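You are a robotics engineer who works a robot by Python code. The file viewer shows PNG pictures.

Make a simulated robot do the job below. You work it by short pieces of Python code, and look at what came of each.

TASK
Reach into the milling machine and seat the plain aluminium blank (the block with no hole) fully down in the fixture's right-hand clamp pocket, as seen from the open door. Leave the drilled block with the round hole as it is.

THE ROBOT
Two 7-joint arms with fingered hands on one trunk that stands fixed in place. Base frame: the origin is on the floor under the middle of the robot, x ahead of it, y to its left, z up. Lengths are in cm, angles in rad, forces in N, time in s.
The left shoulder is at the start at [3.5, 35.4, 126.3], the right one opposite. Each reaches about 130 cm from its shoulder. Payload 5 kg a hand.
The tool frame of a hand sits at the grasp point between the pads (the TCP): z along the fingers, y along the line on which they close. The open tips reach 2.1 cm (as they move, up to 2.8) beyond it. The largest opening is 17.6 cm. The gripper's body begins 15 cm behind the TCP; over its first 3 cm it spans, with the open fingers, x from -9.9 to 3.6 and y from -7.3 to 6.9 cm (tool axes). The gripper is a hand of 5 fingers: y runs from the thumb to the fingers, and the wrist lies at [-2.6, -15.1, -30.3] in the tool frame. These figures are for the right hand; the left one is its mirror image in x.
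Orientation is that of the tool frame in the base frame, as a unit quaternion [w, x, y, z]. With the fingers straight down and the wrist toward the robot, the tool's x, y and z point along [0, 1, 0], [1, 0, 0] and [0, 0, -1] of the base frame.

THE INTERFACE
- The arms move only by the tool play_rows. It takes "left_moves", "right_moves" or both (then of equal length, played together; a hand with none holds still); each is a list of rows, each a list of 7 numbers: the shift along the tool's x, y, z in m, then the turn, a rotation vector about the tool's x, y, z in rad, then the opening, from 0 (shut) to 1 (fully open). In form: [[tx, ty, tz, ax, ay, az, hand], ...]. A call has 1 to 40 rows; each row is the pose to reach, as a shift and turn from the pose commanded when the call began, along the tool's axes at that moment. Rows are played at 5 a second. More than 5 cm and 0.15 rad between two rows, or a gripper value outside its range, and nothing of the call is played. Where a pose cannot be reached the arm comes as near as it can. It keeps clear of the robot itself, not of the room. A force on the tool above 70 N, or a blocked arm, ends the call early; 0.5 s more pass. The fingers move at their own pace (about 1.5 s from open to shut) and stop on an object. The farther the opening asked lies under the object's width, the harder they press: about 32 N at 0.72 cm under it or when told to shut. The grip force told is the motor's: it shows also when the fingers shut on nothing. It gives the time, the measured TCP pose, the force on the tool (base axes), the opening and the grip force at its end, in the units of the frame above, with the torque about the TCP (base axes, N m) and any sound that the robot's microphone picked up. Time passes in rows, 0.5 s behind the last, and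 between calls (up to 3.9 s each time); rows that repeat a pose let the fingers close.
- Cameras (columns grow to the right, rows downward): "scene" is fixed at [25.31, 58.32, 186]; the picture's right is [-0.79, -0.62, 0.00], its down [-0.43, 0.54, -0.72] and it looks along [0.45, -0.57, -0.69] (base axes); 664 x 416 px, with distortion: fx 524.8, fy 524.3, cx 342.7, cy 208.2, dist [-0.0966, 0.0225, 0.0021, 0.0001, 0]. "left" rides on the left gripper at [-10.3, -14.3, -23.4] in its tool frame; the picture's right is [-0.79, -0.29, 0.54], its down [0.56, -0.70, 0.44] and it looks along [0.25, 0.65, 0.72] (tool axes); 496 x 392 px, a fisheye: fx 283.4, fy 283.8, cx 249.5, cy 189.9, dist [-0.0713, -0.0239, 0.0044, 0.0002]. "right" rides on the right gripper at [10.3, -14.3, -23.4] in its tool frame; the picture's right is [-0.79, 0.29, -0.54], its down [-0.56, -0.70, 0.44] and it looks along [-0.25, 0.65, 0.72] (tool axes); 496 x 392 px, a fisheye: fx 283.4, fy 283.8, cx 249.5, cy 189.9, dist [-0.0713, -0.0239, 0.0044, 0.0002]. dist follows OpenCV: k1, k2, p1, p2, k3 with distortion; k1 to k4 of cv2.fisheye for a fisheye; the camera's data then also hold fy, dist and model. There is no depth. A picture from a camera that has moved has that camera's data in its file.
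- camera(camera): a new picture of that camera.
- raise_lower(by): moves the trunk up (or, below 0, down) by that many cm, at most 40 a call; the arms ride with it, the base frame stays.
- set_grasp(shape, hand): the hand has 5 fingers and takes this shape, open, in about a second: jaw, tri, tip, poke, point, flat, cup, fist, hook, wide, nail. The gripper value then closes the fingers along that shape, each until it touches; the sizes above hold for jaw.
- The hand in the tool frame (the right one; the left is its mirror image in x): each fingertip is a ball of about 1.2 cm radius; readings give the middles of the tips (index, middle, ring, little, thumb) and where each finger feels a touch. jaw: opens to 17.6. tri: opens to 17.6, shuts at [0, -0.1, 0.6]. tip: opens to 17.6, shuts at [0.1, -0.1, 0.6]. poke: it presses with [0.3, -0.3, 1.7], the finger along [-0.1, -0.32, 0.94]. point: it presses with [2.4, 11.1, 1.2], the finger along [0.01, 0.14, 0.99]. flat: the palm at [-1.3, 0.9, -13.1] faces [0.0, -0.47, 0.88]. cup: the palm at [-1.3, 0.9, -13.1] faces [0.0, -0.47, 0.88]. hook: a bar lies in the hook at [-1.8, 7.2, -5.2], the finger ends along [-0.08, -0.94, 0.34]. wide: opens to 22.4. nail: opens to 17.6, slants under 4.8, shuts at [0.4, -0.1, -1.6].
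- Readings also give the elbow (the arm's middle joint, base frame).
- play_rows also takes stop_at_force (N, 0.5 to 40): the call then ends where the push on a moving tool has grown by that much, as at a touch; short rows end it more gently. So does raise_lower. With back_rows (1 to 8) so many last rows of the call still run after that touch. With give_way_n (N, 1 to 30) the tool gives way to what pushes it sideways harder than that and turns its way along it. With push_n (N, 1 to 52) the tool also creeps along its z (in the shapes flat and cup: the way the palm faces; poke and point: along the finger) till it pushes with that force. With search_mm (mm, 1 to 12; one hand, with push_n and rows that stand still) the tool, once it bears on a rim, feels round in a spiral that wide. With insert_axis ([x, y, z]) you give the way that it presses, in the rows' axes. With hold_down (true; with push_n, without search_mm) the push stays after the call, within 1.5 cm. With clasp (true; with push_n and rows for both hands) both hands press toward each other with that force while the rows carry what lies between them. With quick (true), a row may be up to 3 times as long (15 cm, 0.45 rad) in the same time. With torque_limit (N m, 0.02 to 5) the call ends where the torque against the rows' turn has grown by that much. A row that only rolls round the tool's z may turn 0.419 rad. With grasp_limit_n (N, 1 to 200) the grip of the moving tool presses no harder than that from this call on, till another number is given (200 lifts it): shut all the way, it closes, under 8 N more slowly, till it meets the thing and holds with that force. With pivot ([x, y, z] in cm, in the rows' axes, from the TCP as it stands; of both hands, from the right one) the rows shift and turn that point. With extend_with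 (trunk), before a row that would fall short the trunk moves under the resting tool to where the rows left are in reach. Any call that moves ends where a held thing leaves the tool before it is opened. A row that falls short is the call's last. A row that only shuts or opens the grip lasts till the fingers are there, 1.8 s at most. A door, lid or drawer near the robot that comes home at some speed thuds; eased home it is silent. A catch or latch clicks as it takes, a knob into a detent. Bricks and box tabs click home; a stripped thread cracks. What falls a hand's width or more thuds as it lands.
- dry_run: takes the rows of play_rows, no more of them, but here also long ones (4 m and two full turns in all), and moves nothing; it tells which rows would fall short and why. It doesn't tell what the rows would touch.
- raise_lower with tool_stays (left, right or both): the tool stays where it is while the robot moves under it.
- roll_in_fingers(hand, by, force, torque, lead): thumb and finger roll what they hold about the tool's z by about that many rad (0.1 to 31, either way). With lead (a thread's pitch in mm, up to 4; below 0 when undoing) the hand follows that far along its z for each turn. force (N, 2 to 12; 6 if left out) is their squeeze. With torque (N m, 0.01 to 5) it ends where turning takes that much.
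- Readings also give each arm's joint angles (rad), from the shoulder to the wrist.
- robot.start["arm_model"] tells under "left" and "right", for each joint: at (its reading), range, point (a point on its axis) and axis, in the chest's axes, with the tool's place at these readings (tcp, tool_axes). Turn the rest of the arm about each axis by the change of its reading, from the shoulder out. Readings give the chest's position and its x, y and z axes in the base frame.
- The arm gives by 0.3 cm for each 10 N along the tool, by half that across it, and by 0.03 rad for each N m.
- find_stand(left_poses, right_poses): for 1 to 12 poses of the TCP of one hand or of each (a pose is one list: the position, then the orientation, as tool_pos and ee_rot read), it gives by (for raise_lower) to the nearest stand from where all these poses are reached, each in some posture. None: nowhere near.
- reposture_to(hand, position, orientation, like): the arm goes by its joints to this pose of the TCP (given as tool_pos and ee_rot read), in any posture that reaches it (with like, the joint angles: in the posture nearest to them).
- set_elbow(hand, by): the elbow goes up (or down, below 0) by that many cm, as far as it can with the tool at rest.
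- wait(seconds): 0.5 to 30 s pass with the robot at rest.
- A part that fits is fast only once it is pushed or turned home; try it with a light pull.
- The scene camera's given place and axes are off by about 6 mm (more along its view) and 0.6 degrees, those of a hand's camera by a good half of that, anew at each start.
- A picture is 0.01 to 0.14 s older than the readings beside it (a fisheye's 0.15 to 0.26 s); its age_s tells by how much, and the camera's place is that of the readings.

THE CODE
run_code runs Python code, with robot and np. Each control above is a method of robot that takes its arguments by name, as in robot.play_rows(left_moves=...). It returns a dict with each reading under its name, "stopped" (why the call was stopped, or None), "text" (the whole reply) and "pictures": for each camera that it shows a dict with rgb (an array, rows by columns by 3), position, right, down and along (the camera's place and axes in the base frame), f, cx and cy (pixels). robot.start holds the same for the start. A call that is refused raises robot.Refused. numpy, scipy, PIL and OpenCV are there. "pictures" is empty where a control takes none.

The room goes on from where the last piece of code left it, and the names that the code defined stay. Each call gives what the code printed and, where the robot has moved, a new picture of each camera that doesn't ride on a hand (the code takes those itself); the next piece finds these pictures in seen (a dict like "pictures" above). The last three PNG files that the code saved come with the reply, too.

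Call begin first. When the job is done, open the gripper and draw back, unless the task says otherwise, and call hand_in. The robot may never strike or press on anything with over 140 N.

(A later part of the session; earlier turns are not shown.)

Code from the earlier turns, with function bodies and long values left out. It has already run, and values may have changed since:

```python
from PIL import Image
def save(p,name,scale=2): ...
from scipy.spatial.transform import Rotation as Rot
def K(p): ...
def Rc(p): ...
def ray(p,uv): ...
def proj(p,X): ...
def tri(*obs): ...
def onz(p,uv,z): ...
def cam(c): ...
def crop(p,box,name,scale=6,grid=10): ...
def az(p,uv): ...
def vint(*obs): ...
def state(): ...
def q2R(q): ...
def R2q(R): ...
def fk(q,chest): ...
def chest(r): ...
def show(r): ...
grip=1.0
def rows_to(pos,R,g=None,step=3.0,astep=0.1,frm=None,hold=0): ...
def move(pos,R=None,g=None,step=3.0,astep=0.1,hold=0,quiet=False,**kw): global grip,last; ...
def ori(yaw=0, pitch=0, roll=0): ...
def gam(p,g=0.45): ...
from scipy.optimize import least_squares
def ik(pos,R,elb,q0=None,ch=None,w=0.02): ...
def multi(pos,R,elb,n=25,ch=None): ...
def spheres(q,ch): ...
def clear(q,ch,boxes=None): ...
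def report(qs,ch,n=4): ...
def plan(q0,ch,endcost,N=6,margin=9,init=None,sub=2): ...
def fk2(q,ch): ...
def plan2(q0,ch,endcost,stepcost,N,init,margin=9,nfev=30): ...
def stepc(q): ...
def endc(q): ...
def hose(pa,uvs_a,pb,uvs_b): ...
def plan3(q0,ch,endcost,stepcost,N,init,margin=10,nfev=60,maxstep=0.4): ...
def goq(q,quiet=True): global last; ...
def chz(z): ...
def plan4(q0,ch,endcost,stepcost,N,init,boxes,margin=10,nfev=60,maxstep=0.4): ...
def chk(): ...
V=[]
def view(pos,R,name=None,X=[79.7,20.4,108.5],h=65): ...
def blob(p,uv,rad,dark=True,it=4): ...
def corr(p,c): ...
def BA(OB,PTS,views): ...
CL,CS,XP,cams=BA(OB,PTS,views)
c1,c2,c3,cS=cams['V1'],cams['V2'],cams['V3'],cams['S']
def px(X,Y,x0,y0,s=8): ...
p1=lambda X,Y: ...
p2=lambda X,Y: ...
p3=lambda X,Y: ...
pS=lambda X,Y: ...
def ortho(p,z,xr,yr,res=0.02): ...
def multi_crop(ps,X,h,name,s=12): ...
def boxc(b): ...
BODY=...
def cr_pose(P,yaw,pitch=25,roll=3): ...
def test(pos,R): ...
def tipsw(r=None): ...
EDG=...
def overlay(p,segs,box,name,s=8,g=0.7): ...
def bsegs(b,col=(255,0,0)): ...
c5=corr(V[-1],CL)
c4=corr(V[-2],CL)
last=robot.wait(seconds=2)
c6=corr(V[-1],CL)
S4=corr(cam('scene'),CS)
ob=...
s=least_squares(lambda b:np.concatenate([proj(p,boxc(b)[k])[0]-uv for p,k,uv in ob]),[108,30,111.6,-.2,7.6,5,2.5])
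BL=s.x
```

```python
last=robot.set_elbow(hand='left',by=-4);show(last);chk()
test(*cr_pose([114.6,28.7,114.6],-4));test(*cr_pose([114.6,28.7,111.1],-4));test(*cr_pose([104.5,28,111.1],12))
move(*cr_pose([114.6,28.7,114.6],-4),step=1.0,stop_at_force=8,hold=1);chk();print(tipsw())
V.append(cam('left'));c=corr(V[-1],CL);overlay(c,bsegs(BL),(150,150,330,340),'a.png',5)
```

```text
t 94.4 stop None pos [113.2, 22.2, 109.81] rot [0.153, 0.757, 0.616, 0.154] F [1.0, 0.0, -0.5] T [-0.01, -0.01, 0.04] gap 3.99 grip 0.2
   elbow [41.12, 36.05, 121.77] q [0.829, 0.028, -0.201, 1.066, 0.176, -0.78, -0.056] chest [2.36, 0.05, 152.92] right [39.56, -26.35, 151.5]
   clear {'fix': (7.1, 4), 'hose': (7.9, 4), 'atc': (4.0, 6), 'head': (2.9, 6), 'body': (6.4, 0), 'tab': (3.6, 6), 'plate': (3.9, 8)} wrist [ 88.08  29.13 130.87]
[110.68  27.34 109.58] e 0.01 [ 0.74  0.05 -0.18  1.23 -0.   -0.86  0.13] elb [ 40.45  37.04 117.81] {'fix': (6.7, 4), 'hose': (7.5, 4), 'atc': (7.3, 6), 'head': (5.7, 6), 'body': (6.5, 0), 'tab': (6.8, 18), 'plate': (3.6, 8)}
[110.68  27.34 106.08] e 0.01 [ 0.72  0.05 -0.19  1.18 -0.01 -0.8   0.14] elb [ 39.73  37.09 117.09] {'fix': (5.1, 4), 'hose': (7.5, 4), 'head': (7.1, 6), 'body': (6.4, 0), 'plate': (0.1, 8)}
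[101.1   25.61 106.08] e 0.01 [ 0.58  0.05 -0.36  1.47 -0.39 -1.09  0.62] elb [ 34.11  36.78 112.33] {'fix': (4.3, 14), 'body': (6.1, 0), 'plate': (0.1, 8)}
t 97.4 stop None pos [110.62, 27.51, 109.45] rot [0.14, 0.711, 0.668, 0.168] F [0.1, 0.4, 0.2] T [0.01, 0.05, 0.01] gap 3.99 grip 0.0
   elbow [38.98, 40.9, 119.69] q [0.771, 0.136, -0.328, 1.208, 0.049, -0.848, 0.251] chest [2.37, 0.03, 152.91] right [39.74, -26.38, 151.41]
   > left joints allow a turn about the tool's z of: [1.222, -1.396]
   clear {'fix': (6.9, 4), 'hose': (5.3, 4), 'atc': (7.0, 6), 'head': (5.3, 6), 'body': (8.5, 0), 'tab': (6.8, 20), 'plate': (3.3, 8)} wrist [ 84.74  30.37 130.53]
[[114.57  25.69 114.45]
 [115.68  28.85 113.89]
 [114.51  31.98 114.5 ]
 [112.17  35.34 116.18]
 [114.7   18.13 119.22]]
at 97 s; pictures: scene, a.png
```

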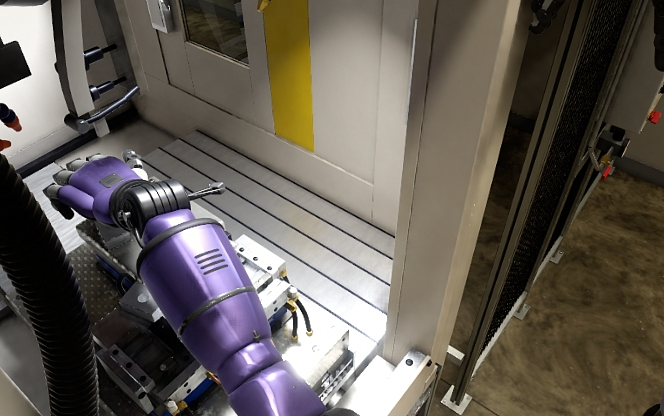

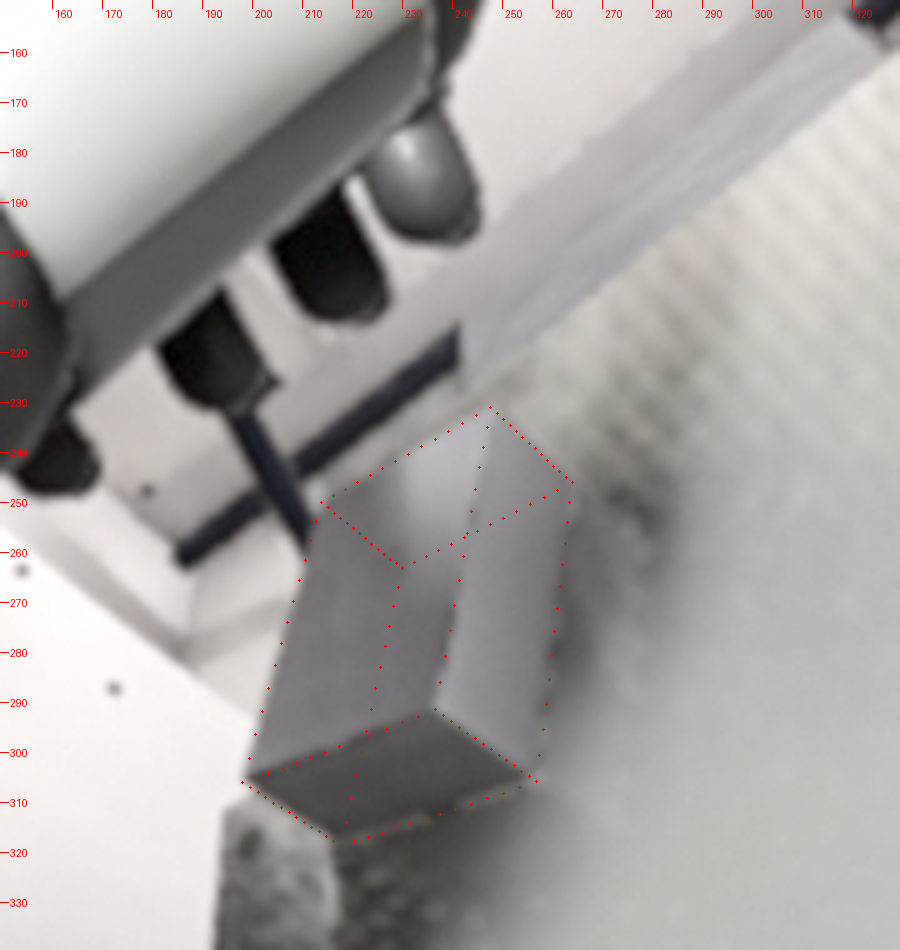

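```python
move(*cr_pose([114.8,28.9,111.3],-4),step=0.4,stop_at_force=3);print(tipsw())
if not last['stopped']:
    move(*cr_pose([111.0,29.0,111.3],-2),step=0.4,stop_at_force=8);print(tipsw())
V.append(cam('left'));c=corr(V[-1],CL);overlay(c,bsegs(BL),(130,130,330,340),'a.png',5)
```

```text
t 99.5 stop None pos [111.02, 27.39, 106.32] rot [0.141, 0.71, 0.67, 0.163] F [0.8, -0.7, 0.0] T [0.09, 0.0, 0.06] gap 3.99 grip 0.1
   elbow [38.97, 42.48, 119.93] q [0.778, 0.169, -0.403, 1.155, 0.059, -0.791, 0.332] chest [2.24, -0.0, 152.93] right [39.72, -26.37, 151.42]
   > left joints allow a turn about the tool's z of: [1.222, -1.396]
[[115.    25.62 111.32]
 [116.1   28.78 110.71]
 [114.93  31.92 111.31]
 [112.59  35.29 112.97]
 [115.18  18.11 116.15]]
t 102.0 stop None pos [107.08, 27.49, 106.24] rot [0.137, 0.698, 0.682, 0.171] F [-0.5, 0.4, 0.0] T [0.03, -0.01, -0.03] gap 3.99 grip 0.1
   elbow [36.34, 44.84, 117.7] q [0.71, 0.223, -0.459, 1.311, 0.003, -0.869, 0.454] chest [2.19, -0.04, 152.85] right [39.73, -26.39, 151.41]
   > left_touch: [-, [2.08, 5.36, -2.25], -, -, -]
   > left joints allow a turn about the tool's z of: [1.571, -1.571]
[[111.09  25.82 111.25]
 [112.08  29.02 110.68]
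 [110.96  32.06 111.26]
 [108.32  35.38 112.97]
 [111.51  18.28 116.02]]
at 102 s; pictures: scene, a.png
```

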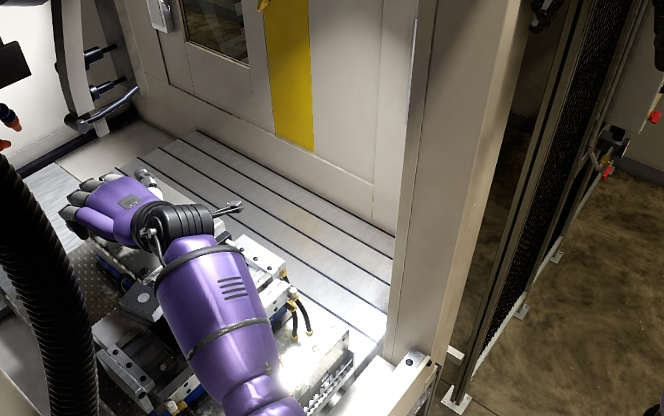

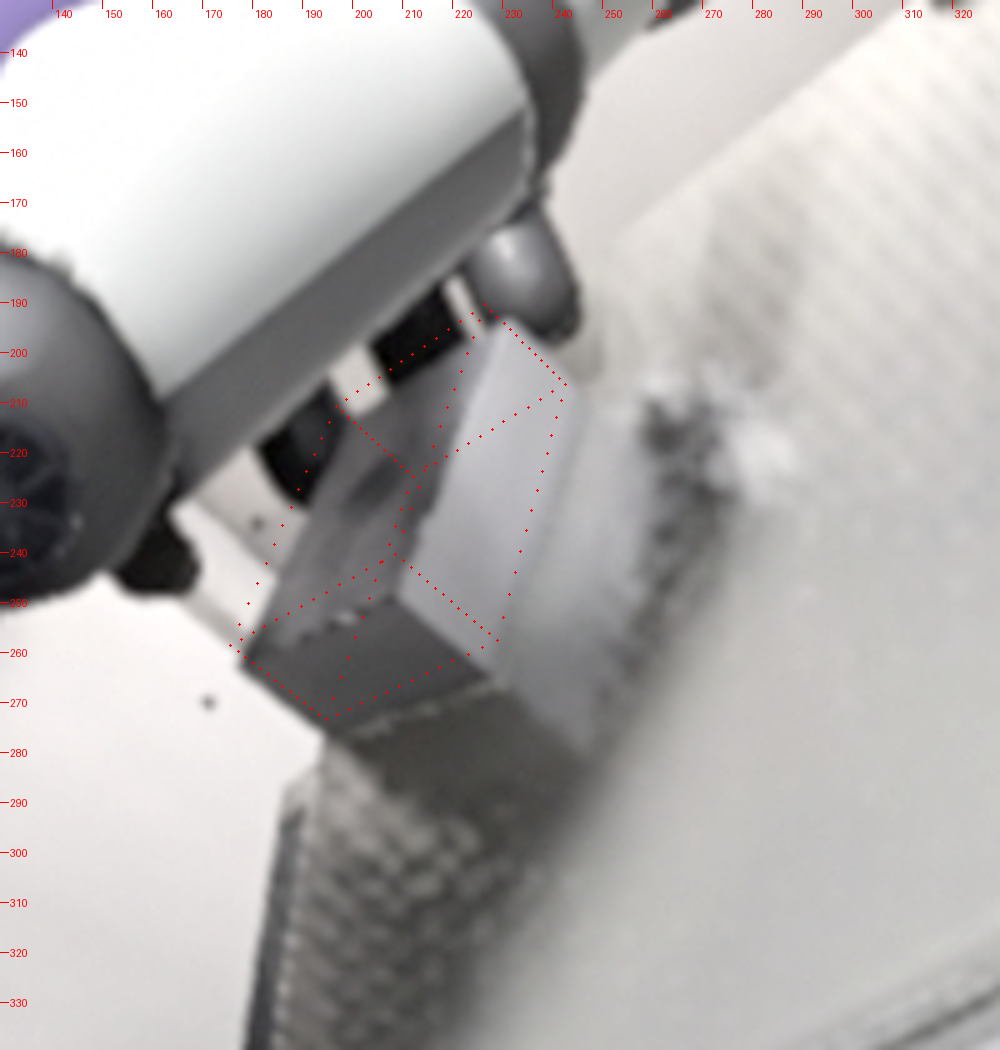

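```python
DIM=[7.6,5.05,2.52];ZT=111.62
def fit3(ob,b0):
    s=least_squares(lambda b:np.concatenate([proj(p,boxc([b[0],b[1],ZT,b[2],*DIM])[k])[0]-uv for p,k,uv in ob]),[b0[0],b0[1],b0[3]])
    print(s.x[:2],'yaw',np.degrees(s.x[2]),'res',np.abs(s.fun).max());return np.array([s.x[0],s.x[1],ZT,s.x[2],*DIM])
P=lambda X,Y:px(X,Y,130,130,5)
BL=fit3([(c,'nlt',P(238,662)),(c,'nrt',P(398,592)),(c,'nrb',P(505,683)),(c,'nlb',P(330,742)),(c,'frt',P(507,318)),(c,'frb',P(578,388))],BL)
print({k:v for k,v in boxc(BL).items() if k[2]=='t'})
print(np.array(last['left_tool_pos'])+q2R(last['left_ee_rot'])@[2.08,5.36,-2.25])
```

```text
[107.43  29.64] yaw -17.557791871089858 res 1.9701486237951826
{'flt': array([111.82,  30.9 , 111.62]), 'frt': array([110.29,  26.08, 111.62]), 'nlt': array([104.57,  33.19, 111.62]), 'nrt': array([103.05,  28.37, 111.62])}
[111.    29.3  110.66]
at 102 s; pictures: none, as the robot has not moved
```

```python
TIPS=np.array(last['left_fingertips']);MI=(TIPS[0]+TIPS[1])/2
def push_pose(com,psi,gapx=0):
    a=np.array([np.cos(np.radians(psi)),np.sin(np.radians(psi)),0])
    R=ori(psi+15.2,25,3);M=np.r_[com,110.98]+(4.95+gapx)*a
    return M-R@MI,R
def path(poses,g=None,**kw):
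    global last,grip
    p0=np.array(last['left_tool_pos']);R0_=q2R(last['left_ee_rot'])
    if g is not None: grip=g
    rows=[[*map(float,R0_.T@(np.array(p)-p0)/100),*map(float,Rot.from_matrix(R0_.T@R).as_rotvec()),float(grip)] for p,R in poses]
    last=robot.play_rows(left_moves=rows,**kw);show(last);return last
com=BL[:2].copy();psi=np.degrees(BL[3])
p,R=push_pose(com,psi,1.0);pn=np.array(last['left_tool_pos'])
poses=[(pn+[0.7,-0.1,0],R),(pn+[1.4,-0.2,0],R),(p,R),push_pose(com,psi,0.5),push_pose(com,psi,0.0)]
for k in range(12):
    psi+=1.9;com=com-0.27*np.array([np.cos(np.radians(psi)),np.sin(np.radians(psi))]);poses.append(push_pose(com,psi))
print(com,psi);test(*poses[-1])
path(poses,stop_at_force=8);print(tipsw())
V.append(cam('left'));c=corr(V[-1],CL);overlay(c,bsegs([*com,ZT,np.radians(psi),*DIM]),(130,130,330,340),'a.png',5)
```

```text
[104.23  29.93] 5.2422081289101445
[104.96  28.7  106.27] e 0.01 [ 0.67  0.02 -0.35  1.31 -0.5  -1.11  0.76] elb [ 37.67  35.15 115.23] {'fix': (5.0, 18), 'body': (5.3, 0), 'plate': (0.2, 8)}
t 106.1 stop None pos [105.02, 28.72, 106.23] rot [0.102, 0.551, 0.806, 0.191] F [0.1, -0.1, -0.2] T [0.04, 0.04, 0.0] gap 3.99 grip 0.1
   elbow [37.61, 40.32, 117.68] q [0.733, 0.134, -0.538, 1.292, -0.391, -1.166, 0.899] chest [2.23, -0.03, 152.83] right [39.74, -26.41, 151.4]
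   > left joints allow a turn about the tool's z of: [1.92, -1.047]
[[109.38  28.75 111.23]
 [109.06  32.09 110.64]
 [106.86  34.46 111.21]
 [103.15  36.53 112.91]
 [112.67  21.98 116.04]]
at 106 s; pictures: scene, a.png
```

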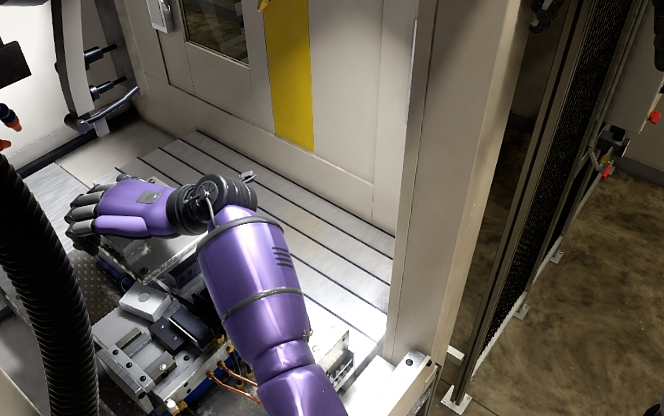

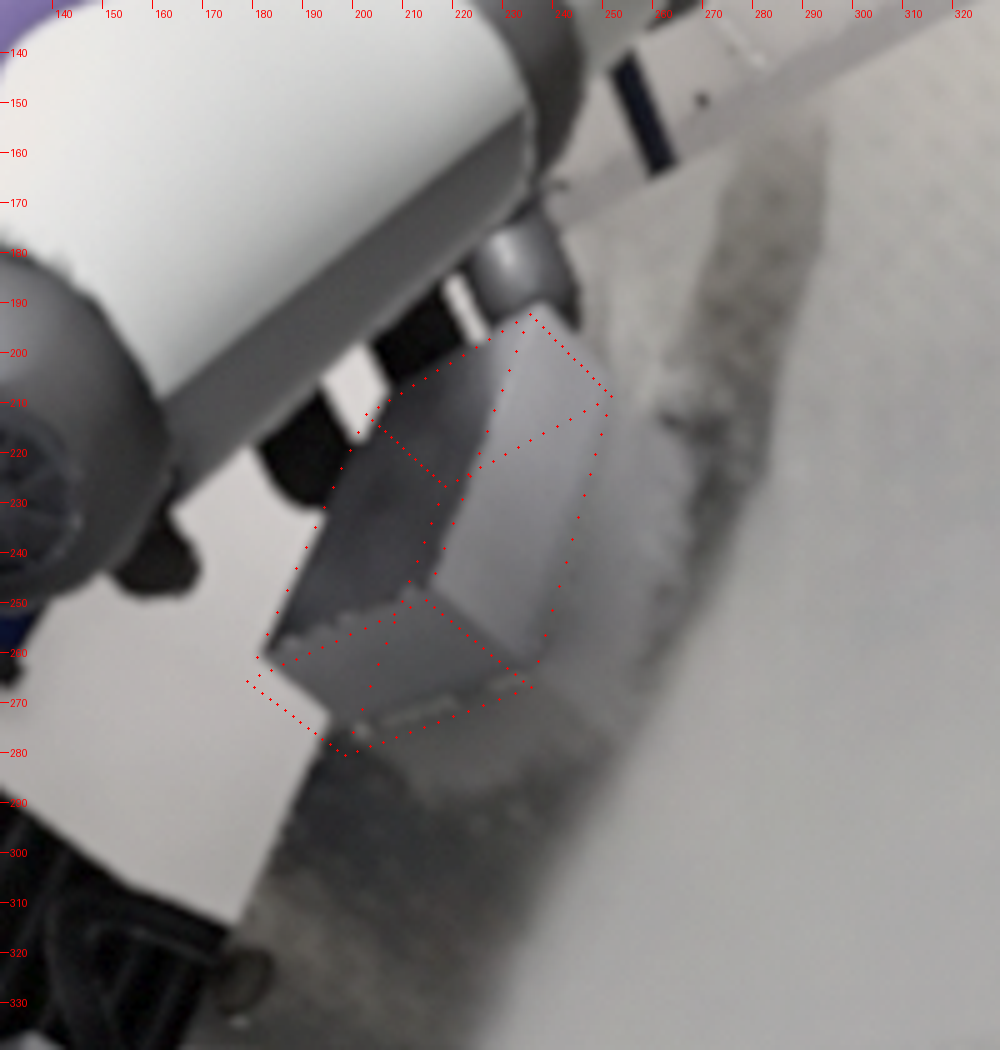

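```python
poses=[]
for k in range(14):
    psi+=(1.7 if k<4 else 0);com=com-0.28*np.array([np.cos(np.radians(psi)),np.sin(np.radians(psi))]);poses.append(push_pose(com,psi))
print(com,psi);test(*poses[-1])
path(poses,stop_at_force=8)
V.append(cam('left'));c=corr(V[-1],CL);overlay(c,bsegs([*com,ZT,np.radians(psi),*DIM]),(130,130,330,340),'a.png',5)
p,R=push_pose(com,psi,1.2)
move(p,R,step=0.6,quiet=True);move(p+[0,0,4.5],R,step=1.5,hold=2);chk()
V.append(cam('left'));c=corr(V[-1],CL);overlay(c,bsegs([*com,ZT,np.radians(psi),*DIM]),(170,210,310,350),'b.png',7)
```

```text
[100.38  29.16] 12.042208128910143
[101.26  28.03 106.27] e 0.01 [ 0.64  0.02 -0.42  1.37 -0.59 -1.26  0.88] elb [ 36.65  34.71 114.32] {'fix': (4.6, 18), 'body': (5.1, 0), 'plate': (0.2, 8)}
t 109.3 stop None pos [101.27, 27.98, 106.28] rot [0.093, 0.505, 0.835, 0.199] F [0.7, 0.8, 0.2] T [0.02, -0.02, 0.03] gap 3.99 grip 0.0
   elbow [36.2, 38.58, 116.68] q [0.693, 0.105, -0.553, 1.36, -0.492, -1.304, 0.979] chest [2.19, -0.09, 152.97] right [39.74, -26.41, 151.41]
   > left_touch: [[-1.09, 4.82, -3.46], [2.05, 5.4, -2.31], -, -, -]
   > left joints allow a turn about the tool's z of: [2.443, -1.222]
t 111.6 stop None pos [102.48, 28.39, 110.68] rot [0.091, 0.502, 0.837, 0.199] F [-0.2, -0.8, -0.2] T [-0.03, 0.03, -0.01] gap 3.99 grip 0.0
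   elbow [37.9, 37.98, 118.21] q [0.745, 0.091, -0.529, 1.361, -0.475, -1.342, 0.929] chest [2.16, -0.07, 152.97] right [39.72, -26.39, 151.42]
   > left_mean force: [0.01, 0.36, 0.17]
   > left joints allow a turn about the tool's z of: [2.269, -1.222]
   clear {'fix': (8.7, 10), 'atc': (9.1, 18), 'head': (7.0, 16), 'body': (6.9, 0), 'tab': (7.4, 18), 'plate': (4.9, 8)} wrist [ 78.73  16.95 131.95]
at 112 s; pictures: scene, a.png, b.png
```

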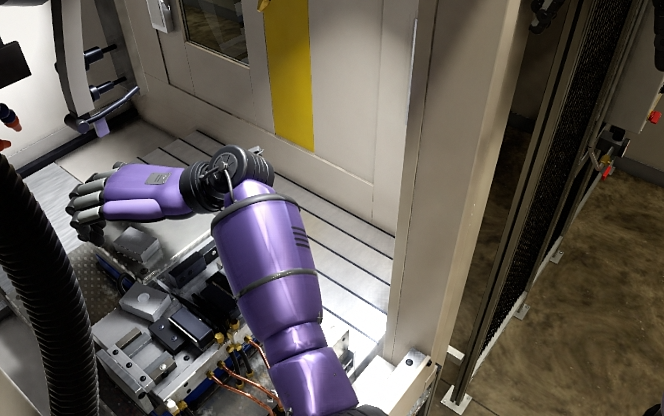

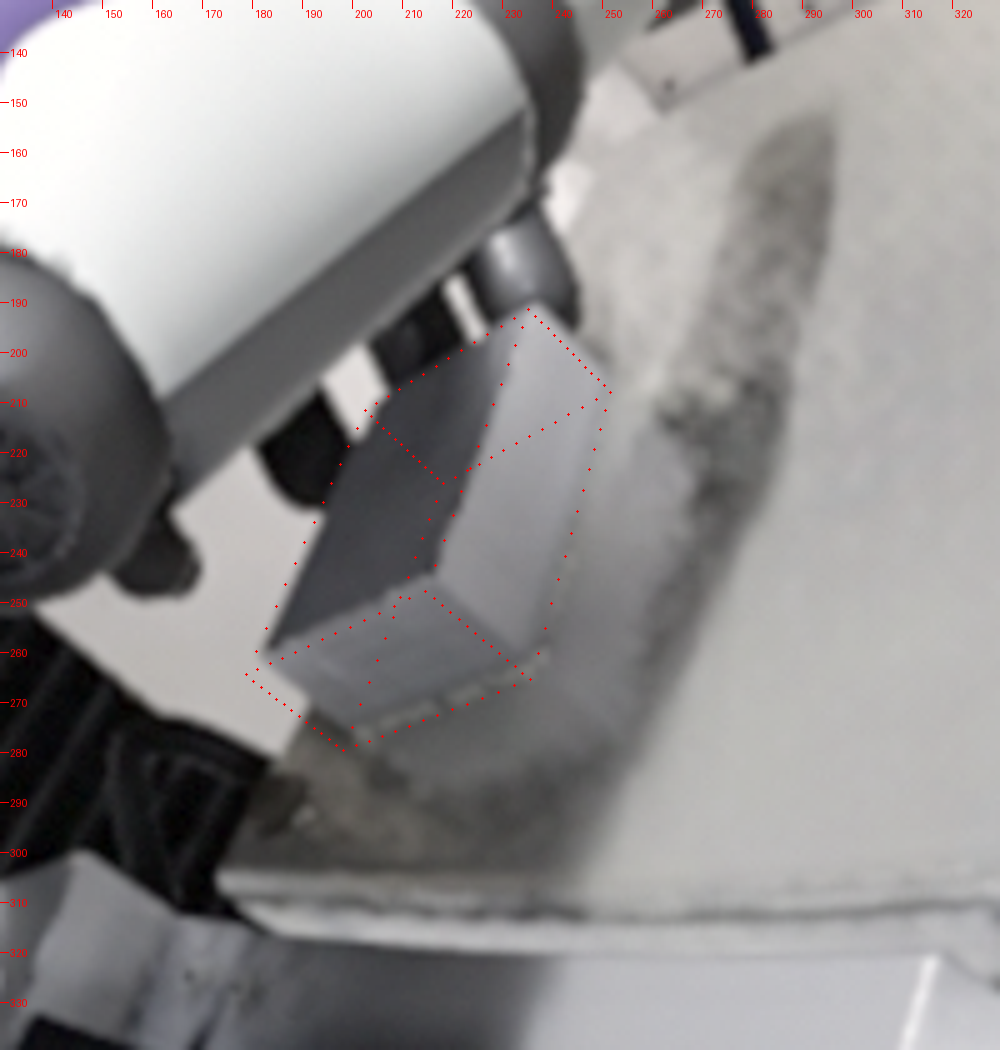

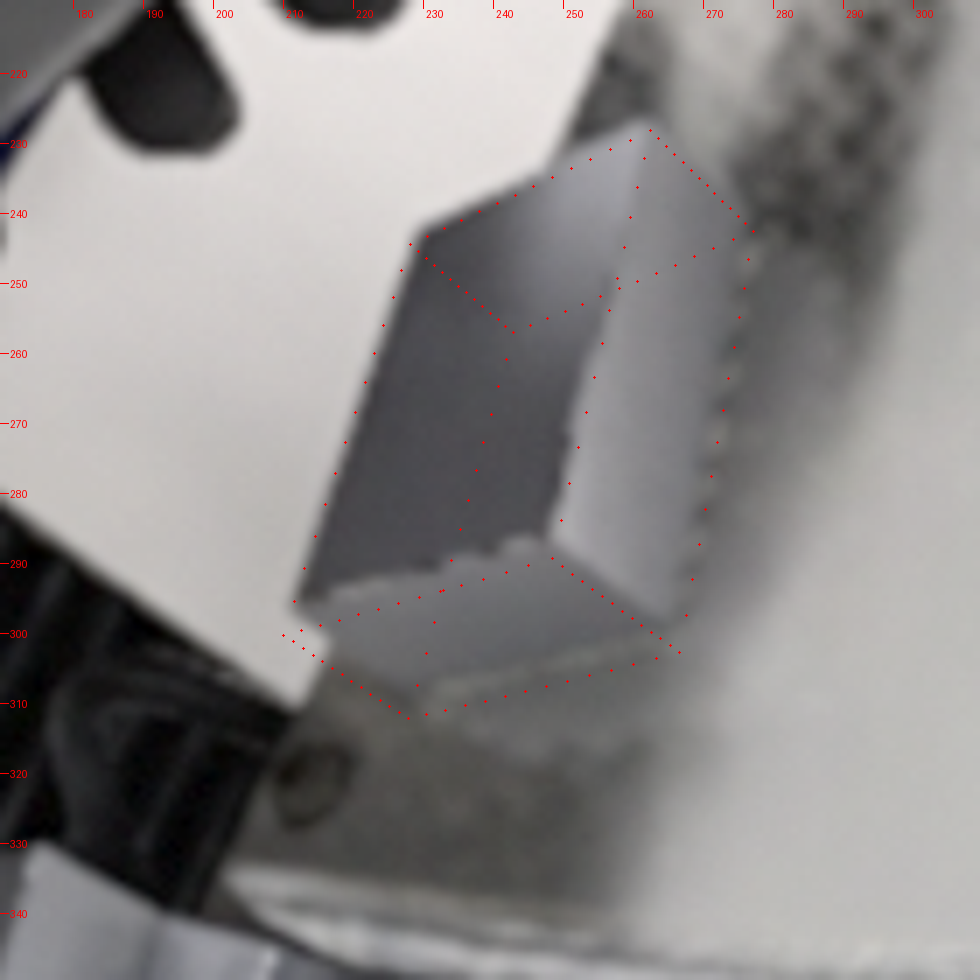

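```python
cA=c;SA=corr(cam('scene'),CS)
move([84,25,123],ori(10,12),step=2.5);chk()
last=robot.set_grasp(shape='tri',hand='left');print(last['left_fingertips'],last['left_finger_gap'])
HAND=np.array([[*t,1.3] for t in last['left_fingertips']]+[[0,9,-6,2],[7,5,-9,2],[0,-7,-10,3]]+BODY)
def setgrip(g,n=6,**kw):
    global last,grip
    grip=g;last=robot.play_rows(left_moves=[[0,0,0,0,0,0,float(g)]]*n,**kw);return last
for g in (0.7,0.55,0.45,0.4):
    setgrip(g,4);print(g,last['left_finger_gap'],last['left_fingertips'])
setgrip(0.62,4)
V.append(cam('left'));cB=corr(V[-1],CL);save(V[-1],'a.png',2)
SB=corr(cam('scene'),CS)
```

```text
t 114.5 stop None pos [84.01, 25.1, 123.02] rot [0.065, 0.642, 0.76, 0.08] F [0.8, 0.5, 0.0] T [0.0, 0.0, 0.03] gap 3.99 grip 0.1
   elbow [36.69, 48.59, 119.7] q [0.742, 0.305, -0.51, 1.955, 0.096, -1.765, 0.674] chest [2.22, -0.06, 152.84] right [39.75, -26.38, 151.41]
   > left joints allow a turn about the tool's z of: [3.84, -1.047]
   clear {'rjamb': (9.2, 21), 'rwall': (10.8, 21), 'atc': (6.1, 12), 'head': (6.4, 12), 'tab': (5.0, 12)} wrist [ 63.23  23.92 149.45]
[[-1.61, 10.03, 0.55], [1.45, 9.76, 0.6], [4.4, -1.15, -9.32], [6.45, -1.37, -10.35], [-0.6, -9.49, 0.6]] 16.74
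0.7 12.37 [[-1.55, 7.4, 0.66], [1.51, 7.44, 0.74], [4.32, -1.32, -9.72], [6.3, -1.46, -10.78], [-0.02, -7.68, 0.51]]
0.55 9.51 [[-1.53, 6.04, 0.67], [1.48, 6.13, 0.76], [4.38, -1.22, -9.78], [6.42, -1.56, -10.82], [0.06, -6.24, 0.53]]
0.45 7.61 [[-1.52, 5.18, 0.73], [1.46, 5.28, 0.69], [4.32, -1.16, -9.71], [6.42, -1.56, -10.82], [0.0, -5.31, 0.58]]
0.4 7.09 [[-1.49, 4.71, 0.68], [1.52, 4.77, 0.71], [4.39, -1.2, -9.7], [6.39, -1.4, -10.76], [-0.01, -4.91, 0.45]]
at 124 s; pictures: scene, a.png
```

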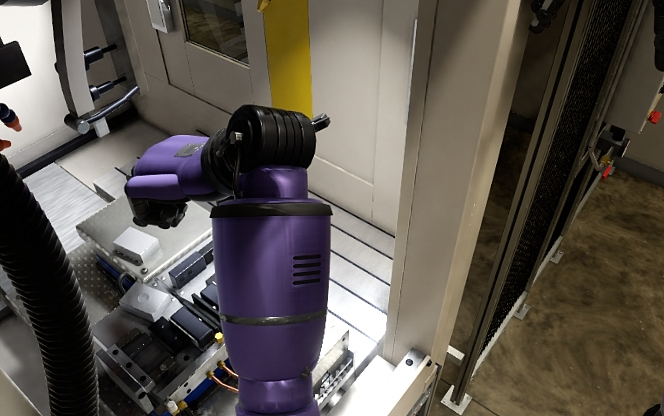

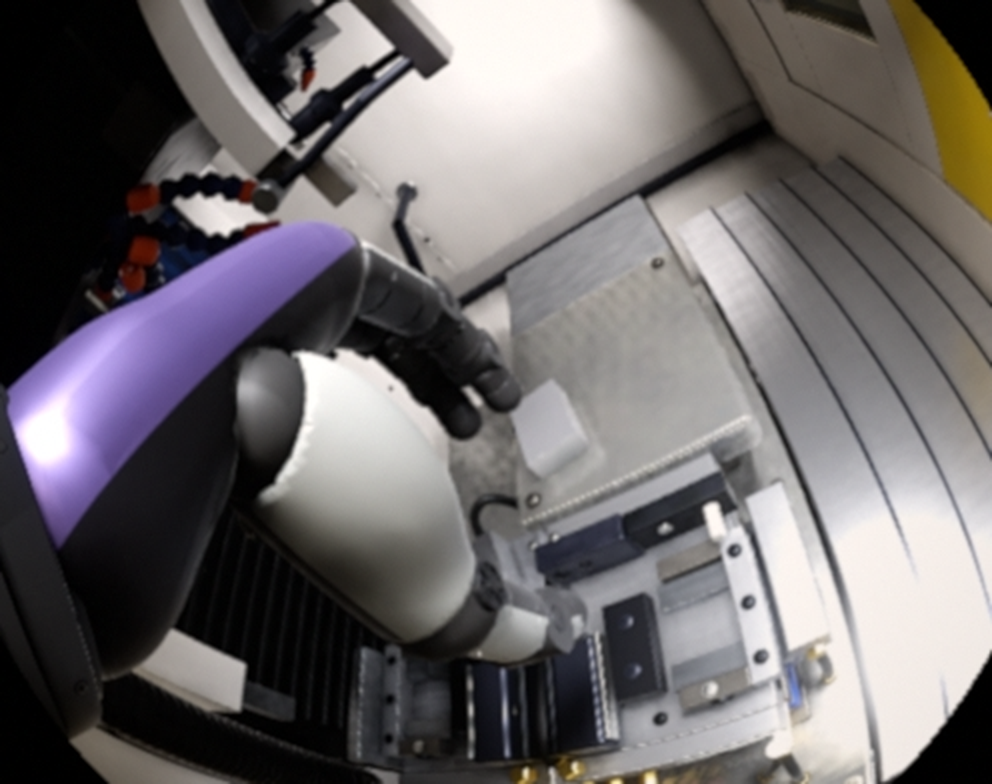

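```python
print(multi_crop([gam(cB,0.8),gam(SB,0.8),gam(SA,0.7)],[100.6,29.1,110.5],32,'a.png',10))
```

```text
[(np.int64(242), np.int64(181)), (np.int64(103), np.int64(212)), (np.int64(103), np.int64(212))]
at 124 s; pictures: t.png, a.png
```

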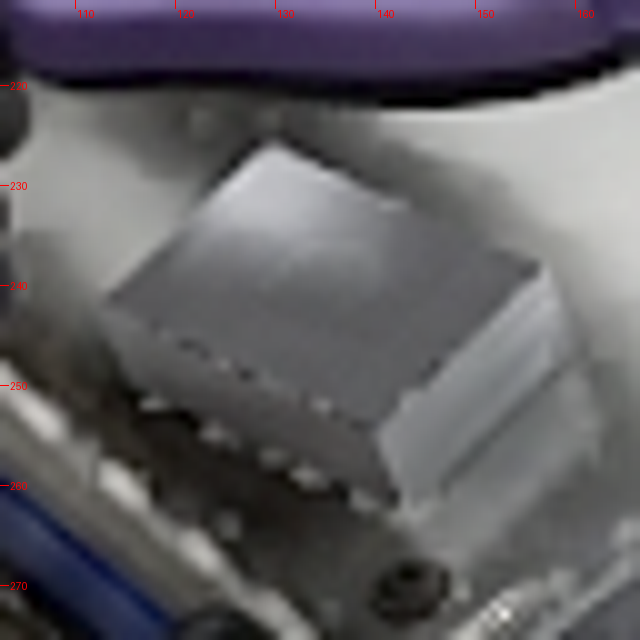

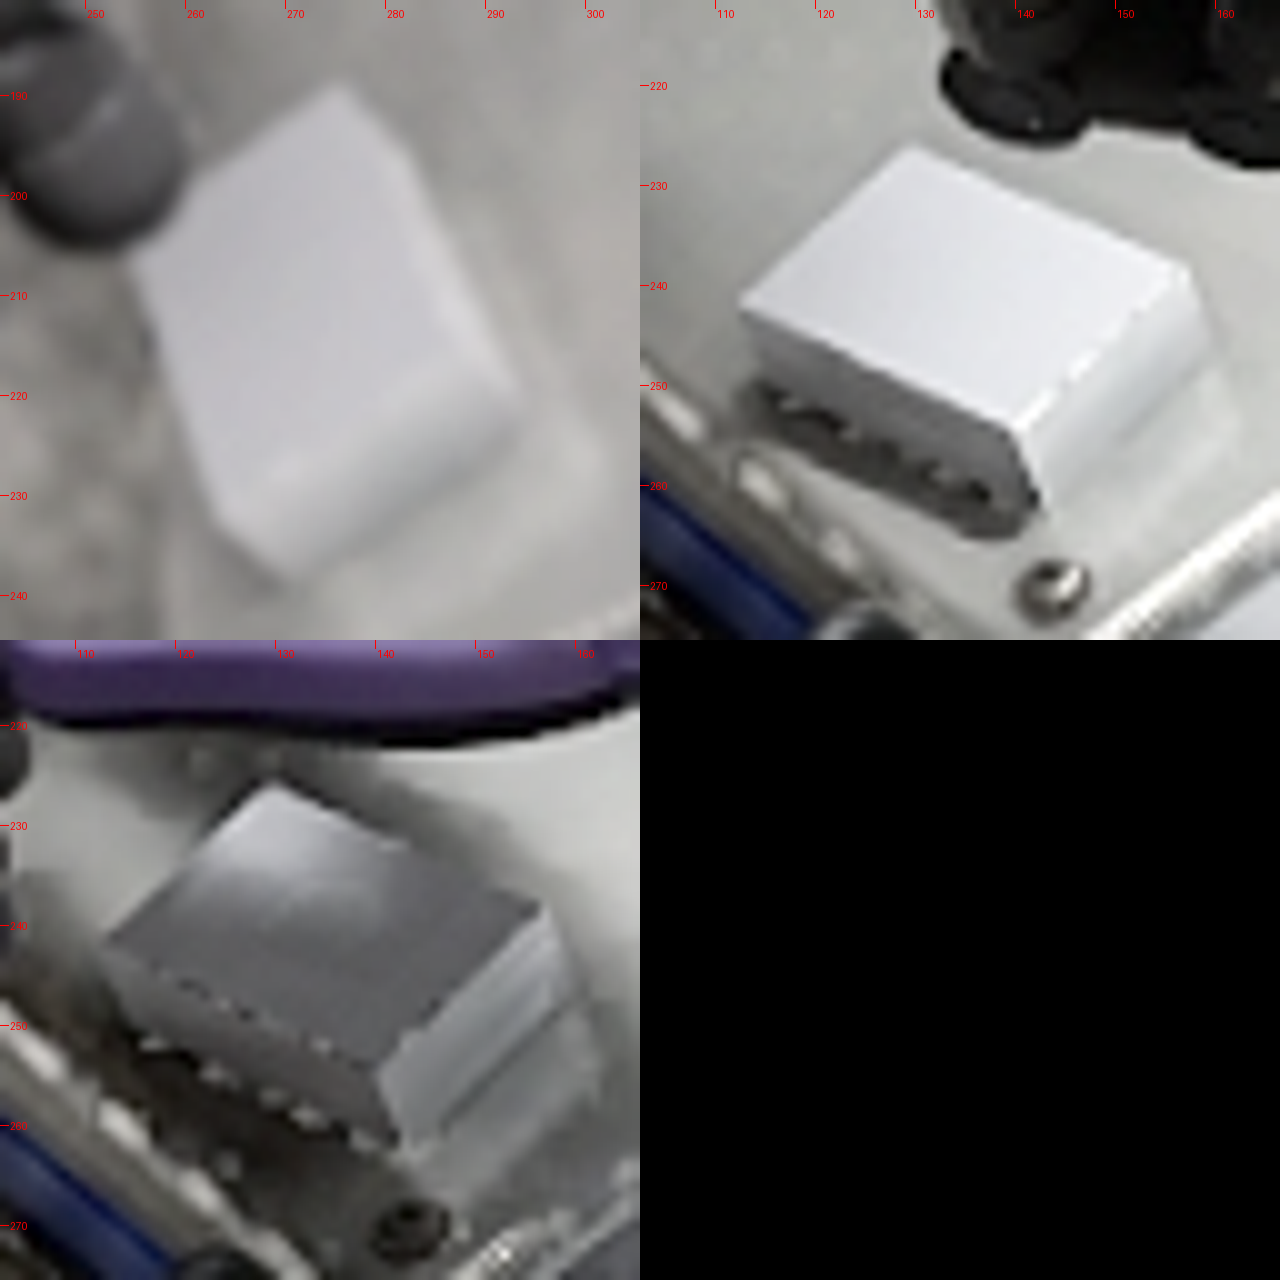

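```python
PA=lambda X,Y:px(X,Y,170,210,7);PB=lambda X,Y:px(X,Y,242,181,10);PS=lambda X,Y:px(X,Y,103,212,10)
ob=[(cA,'flt',PA(418,230)),(cA,'frt',PA(645,115)),(cA,'nrt',PA(548,535)),(cA,'nlt',PA(292,605)),(cA,'nrb',PA(678,630)),(cA,'nlb',PA(422,692)),
(cB,'frt',PB(342,80)),(cB,'nlt',PB(213,528)),(cB,'nlb',PB(290,588)),(cB,'nrb',PB(528,418)),
(SB,'flt',PS(97,300)),(SB,'frt',PS(272,140)),(SB,'nrt',PS(548,265)),(SB,'nlt',PS(376,432)),(SB,'nlb',PS(405,518)),(SB,'nrb',PS(578,358))]
s=least_squares(lambda b:np.concatenate([proj(p,boxc(b)[k])[0]-uv for p,k,uv in ob]),[100.5,29,111.6,.2,7.6,5,2.5])
print(s.x,np.degrees(s.x[3]),np.abs(s.fun).max(),s.fun.std());BL=s.x
for pos,R in [([100.6,29.1,111.7],ori(12,2)),([100.6,29.1,114.7],ori(12,2)),([93,27,116],ori(12,4)),([79.1,20.5,112.1],ori(0,2)),([79.1,20.5,117],ori(0,2))]: test(pos,R)
```

```text
[100.59  29.09 111.75   0.19   7.36   4.92   2.56] 11.111486159989438 1.3168357354148839 0.7611110543111673
[100.6  29.1 111.7] e 0.02 [ 0.83  0.03 -0.19  1.3  -0.07 -1.47  0.36] elb [ 43.41  36.07 121.22] {'fix': (-1.8, 11), 'atc': (4.4, 19), 'head': (2.1, 18), 'body': (6.3, 0), 'tab': (2.8, 18), 'plate': (0.3, 11)}
[100.6  29.1 114.7] e 0.02 [ 0.86  0.03 -0.18  1.32 -0.07 -1.51  0.35] elb [ 44.34  35.94 122.39] {'fix': (0.2, 11), 'atc': (1.6, 18), 'head': (-0.0, 18), 'body': (6.3, 0), 'tab': (0.4, 18), 'plate': (3.2, 11)}
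[ 93  27 116] e 0.01 [ 0.73  0.04 -0.23  1.6  -0.1  -1.64  0.38] elb [ 40.07  36.31 117.5 ] {'fix': (1.1, 11), 'atc': (6.2, 16), 'head': (2.7, 16), 'body': (6.0, 0), 'tab': (4.1, 15), 'plate': (5.5, 8)}
[ 79.1  20.5 112.1] e 0.01 [ 0.53  0.08 -0.32  1.93  0.02 -1.75  0.33] elb [ 31.95  37.98 110.95] {'rjamb': (5.6, 21), 'rwall': (8.0, 21), 'fix': (-1.9, 11), 'body': (6.7, 0), 'plate': (2.6, 7)}
[ 79.1  20.5 117. ] e 0.01 [ 0.59  0.06 -0.3   1.95  0.02 -1.84  0.31] elb [ 34.74  37.06 112.87] {'rjamb': (5.6, 21), 'rwall': (8.0, 21), 'fix': (2.5, 11), 'body': (6.2, 0), 'plate': (6.7, 7)}
at 124 s; pictures: none, as the robot has not moved
```

```python
HAND[:5,:3]=last['left_fingertips']
way=[([90,26.9,117.5],ori(11.3,12)),([97.5,28.5,115.7],ori(11.3,12)),([100.6,29.1,113.6],ori(11.3,8))]
for p,R in way: test(p,R)
move(*way[0],step=2);chk()
for p,R in way[1:]:
    move(p,R,step=0.5,stop_at_force=4);chk()
    if last['stopped']: break
print(tipsw())
V.append(cam('left'));c=corr(V[-1],CL);overlay(c,bsegs(BL),(170,170,340,340),'a.png',6)
```

```text
[ 90.   26.9 117.5] e 0.01 [ 0.62  0.06 -0.25  1.8  -0.15 -1.59  0.39] elb [ 35.9   37.21 113.78] {'fix': (2.0, 11), 'atc': (6.6, 15), 'head': (5.5, 16), 'body': (6.3, 0), 'tab': (5.6, 15), 'plate': (7.5, 7)}
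[ 97.5  28.5 115.7] e 0.01 [ 0.71  0.04 -0.22  1.57 -0.14 -1.45  0.37] elb [ 39.11  36.75 116.58] {'fix': (0.2, 11), 'atc': (5.1, 18), 'head': (1.9, 16), 'body': (6.2, 0), 'tab': (3.7, 15), 'plate': (3.3, 11)}
[100.6  29.1 113.6] e 0.02 [ 0.78  0.04 -0.2   1.41 -0.1  -1.42  0.36] elb [ 41.68  36.38 119.2 ] {'fix': (0.6, 11), 'atc': (3.7, 18), 'head': (1.7, 18), 'body': (6.2, 0), 'tab': (2.4, 18), 'plate': (1.6, 11)}
t 125.3 stop None pos [89.92, 26.79, 117.5] rot [0.068, 0.631, 0.769, 0.078] F [-0.7, 0.1, 0.0] T [0.03, -0.07, 0.02] gap 10.81 grip 0.1
   elbow [36.22, 48.45, 118.88] q [0.724, 0.3, -0.504, 1.787, 0.07, -1.592, 0.679] chest [2.2, -0.08, 152.87] right [39.69, -26.38, 151.43]
   > left joints allow a turn about the tool's z of: [2.793, -1.396]
   clear {'fix': (2.0, 11), 'hose': (9.6, 4), 'atc': (6.4, 15), 'head': (5.3, 16), 'body': (11.9, 0), 'tab': (5.4, 15), 'plate': (7.5, 7)} wrist [ 69.15  25.39 143.93]
t 128.8 stop None pos [97.49, 28.63, 115.63] rot [0.064, 0.628, 0.771, 0.081] F [1.0, 0.1, 0.3] T [-0.04, 0.02, -0.03] gap 10.81 grip 0.0
   elbow [39.39, 46.9, 121.77] q [0.805, 0.276, -0.511, 1.559, 0.077, -1.454, 0.649] chest [2.38, 0.09, 152.96] right [39.75, -26.38, 151.41]
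   > left joints allow a turn about the tool's z of: [1.92, -1.745]
   clear {'fix': (0.2, 11), 'hose': (5.7, 4), 'atc': (4.6, 18), 'head': (1.8, 16), 'body': (11.7, 0), 'tab': (3.6, 15), 'plate': (3.3, 11)} wrist [ 76.94  26.85 142.24]
t 131.0 stop None pos [100.73, 29.05, 113.73] rot [0.046, 0.635, 0.769, 0.056] F [0.3, -1.1, 0.6] T [-0.01, -0.03, -0.01] gap 10.81 grip 0.0
   elbow [41.15, 45.72, 123.58] q [0.862, 0.246, -0.499, 1.4, 0.127, -1.405, 0.602] chest [2.35, 0.08, 152.96] right [39.72, -26.39, 151.41]
   > left joints allow a turn about the tool's z of: [1.571, -1.396]
   clear {'fix': (1.2, 11), 'hose': (4.3, 4), 'atc': (3.4, 18), 'head': (1.4, 18), 'body': (11.1, 0), 'tab': (2.1, 18), 'plate': (1.7, 11)} wrist [ 81.7   27.93 141.49]
[[107.6   28.81 113.94]
 [107.04  31.77 114.14]
 [ 97.36  32.87 123.16]
 [ 96.63  34.76 124.18]
 [ 94.07  27.76 112.27]]
at 131 s; pictures: scene, a.png
```

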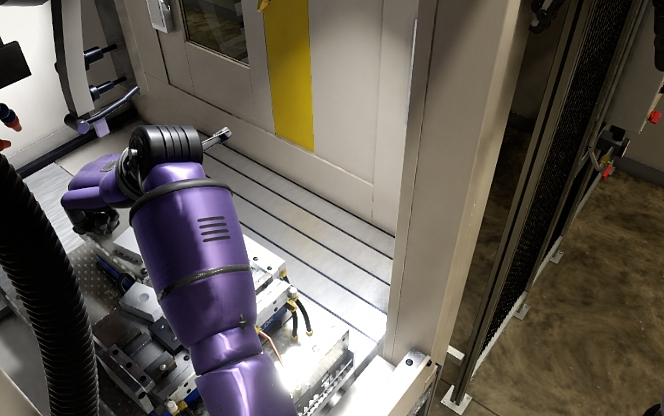

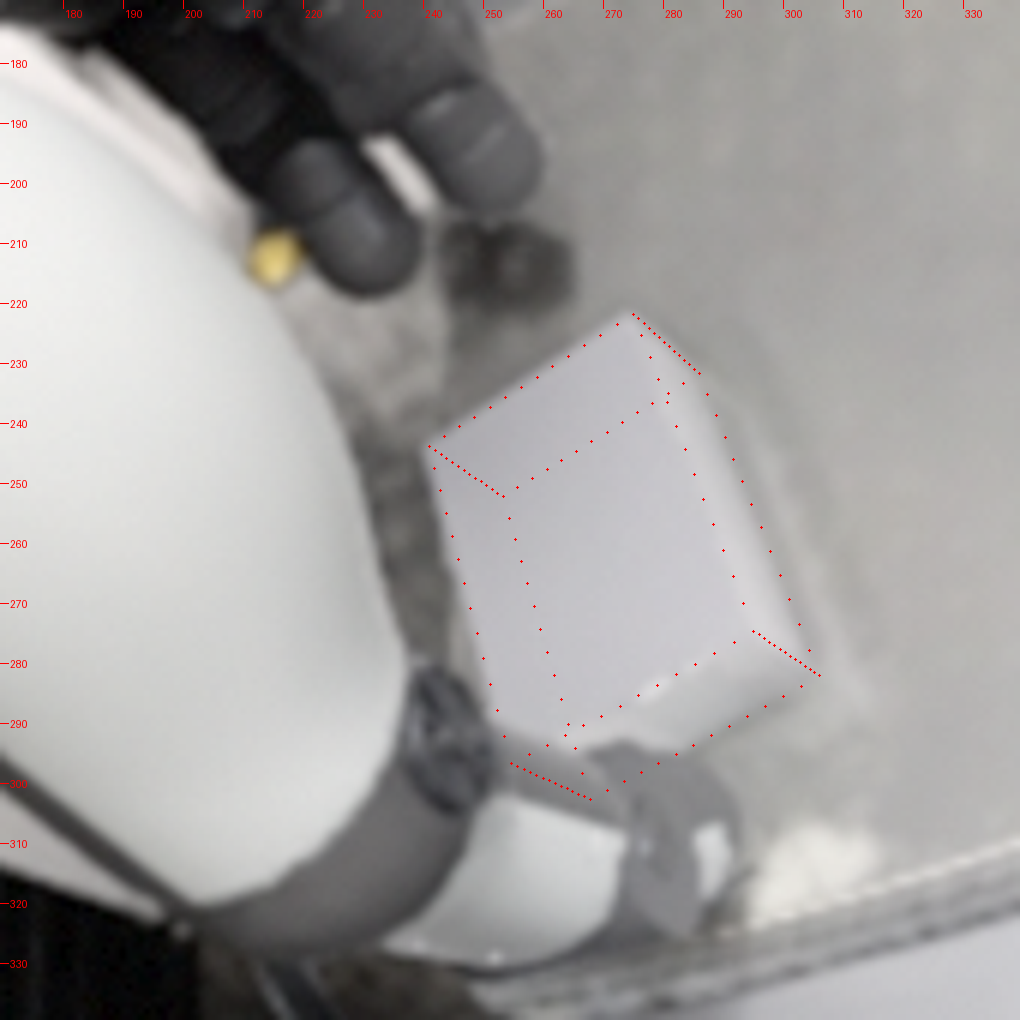

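```python
move([100.6,29.1,111.75],ori(11.3,1.5),step=0.3,astep=0.02,stop_at_force=4);chk();print(tipsw())
if not last['stopped']:
    setgrip(0.5,3);show(last)
    V.append(cam('left'));c=corr(V[-1],CL);overlay(c,bsegs(BL),(170,170,340,340),'a.png',6)
```

```text
t 132.9 stop None pos [100.56, 29.14, 111.64] rot [0.01, 0.634, 0.773, 0.008] F [0.3, -0.5, 0.1] T [0.01, -0.05, 0.02] gap 10.81 grip 0.0
   elbow [42.51, 44.71, 125.51] q [0.909, 0.218, -0.48, 1.285, 0.19, -1.449, 0.562] chest [2.38, 0.08, 152.96] right [39.75, -26.39, 151.41]
   > left joints allow a turn about the tool's z of: [1.396, -1.222]
   clear {'fix': (1.0, 11), 'hose': (3.9, 4), 'atc': (3.9, 19), 'head': (1.9, 18), 'body': (10.7, 0), 'tab': (2.6, 18), 'plate': (0.5, 11)} wrist [ 84.96  28.72 141.59]
[[107.41  28.93 111.06]
 [106.85  31.9  111.23]
 [ 98.28  33.21 121.28]
 [ 97.66  35.14 122.33]
 [ 93.79  27.78 111.01]]
t 134.2 stop None pos [100.54, 29.14, 111.64] rot [0.01, 0.633, 0.774, 0.009] F [-0.2, -0.1, 1.1] T [-0.01, 0.0, 0.02] gap 8.68 grip 0.0
   elbow [42.93, 44.67, 125.18] q [0.908, 0.218, -0.482, 1.286, 0.188, -1.447, 0.564] chest [2.36, 0.09, 152.96] right [39.72, -26.39, 151.41]
   > left_mean force: [-0.2, 0.19, 0.02]
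   > left joints allow a turn about the tool's z of: [1.396, -1.222]
at 134 s; pictures: scene, a.png
```

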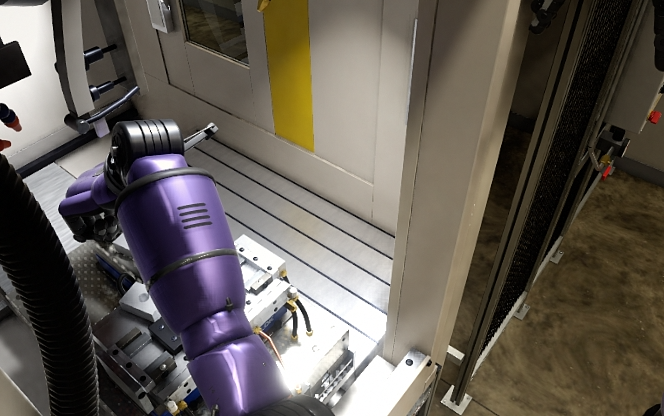

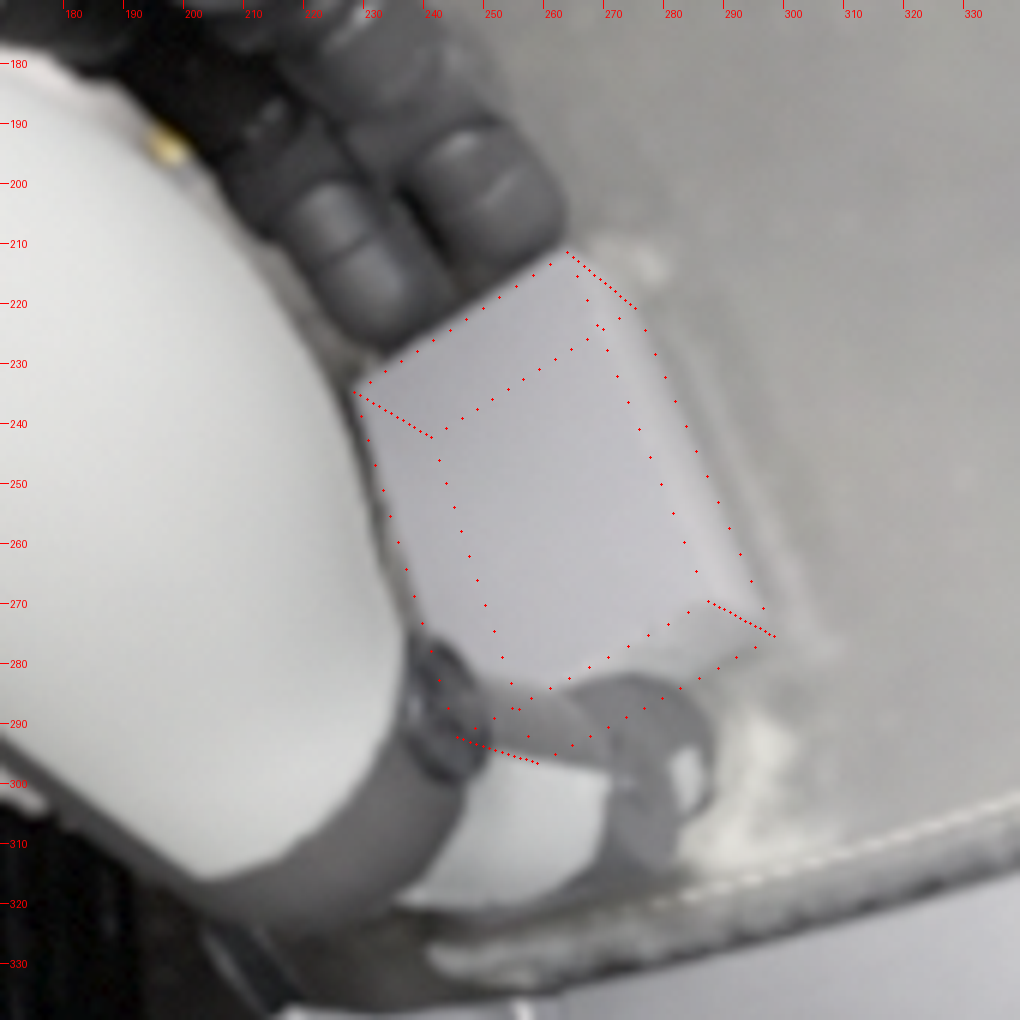

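```python
setgrip(0.0,8,grasp_limit_n=15);show(last);print(last['left_fingertips']);print(tipsw())
V.append(cam('left'));c=corr(V[-1],CL);overlay(c,bsegs(BL),(170,170,340,340),'a.png',6)
G0=(np.array(last['left_tool_pos']),q2R(last['left_ee_rot']));cG0=c
```

```text
t 136.8 stop None pos [100.56, 29.13, 111.65] rot [0.01, 0.633, 0.774, 0.009] F [0.2, -0.2, 0.4] T [-0.04, 0.03, -0.02] gap 6.83 grip 15.1
   elbow [42.93, 44.67, 125.18] q [0.908, 0.218, -0.48, 1.286, 0.188, -1.447, 0.564] chest [2.36, 0.08, 152.96] right [39.73, -26.39, 151.41]
   > left_mean force: [0.19, 0.01, 0.11]
   > left_touch: [[-1.56, 3.52, 0.77], [1.49, 3.55, 0.56], -, -, [-0.05, -3.92, 0.63]]
   > left joints allow a turn about the tool's z of: [1.396, -1.222]
[[-1.54, 4.62, 0.67], [1.47, 4.56, 0.63], [4.37, -0.8, -11.43], [6.56, -0.8, -12.28], [0.0, -5.01, 0.49]]
[[105.41  28.54 111.11]
 [104.75  31.48 111.14]
 [ 98.6   33.24 123.04]
 [ 98.14  35.39 123.88]
 [ 95.66  28.14 111.03]]
at 137 s; pictures: scene, a.png
```

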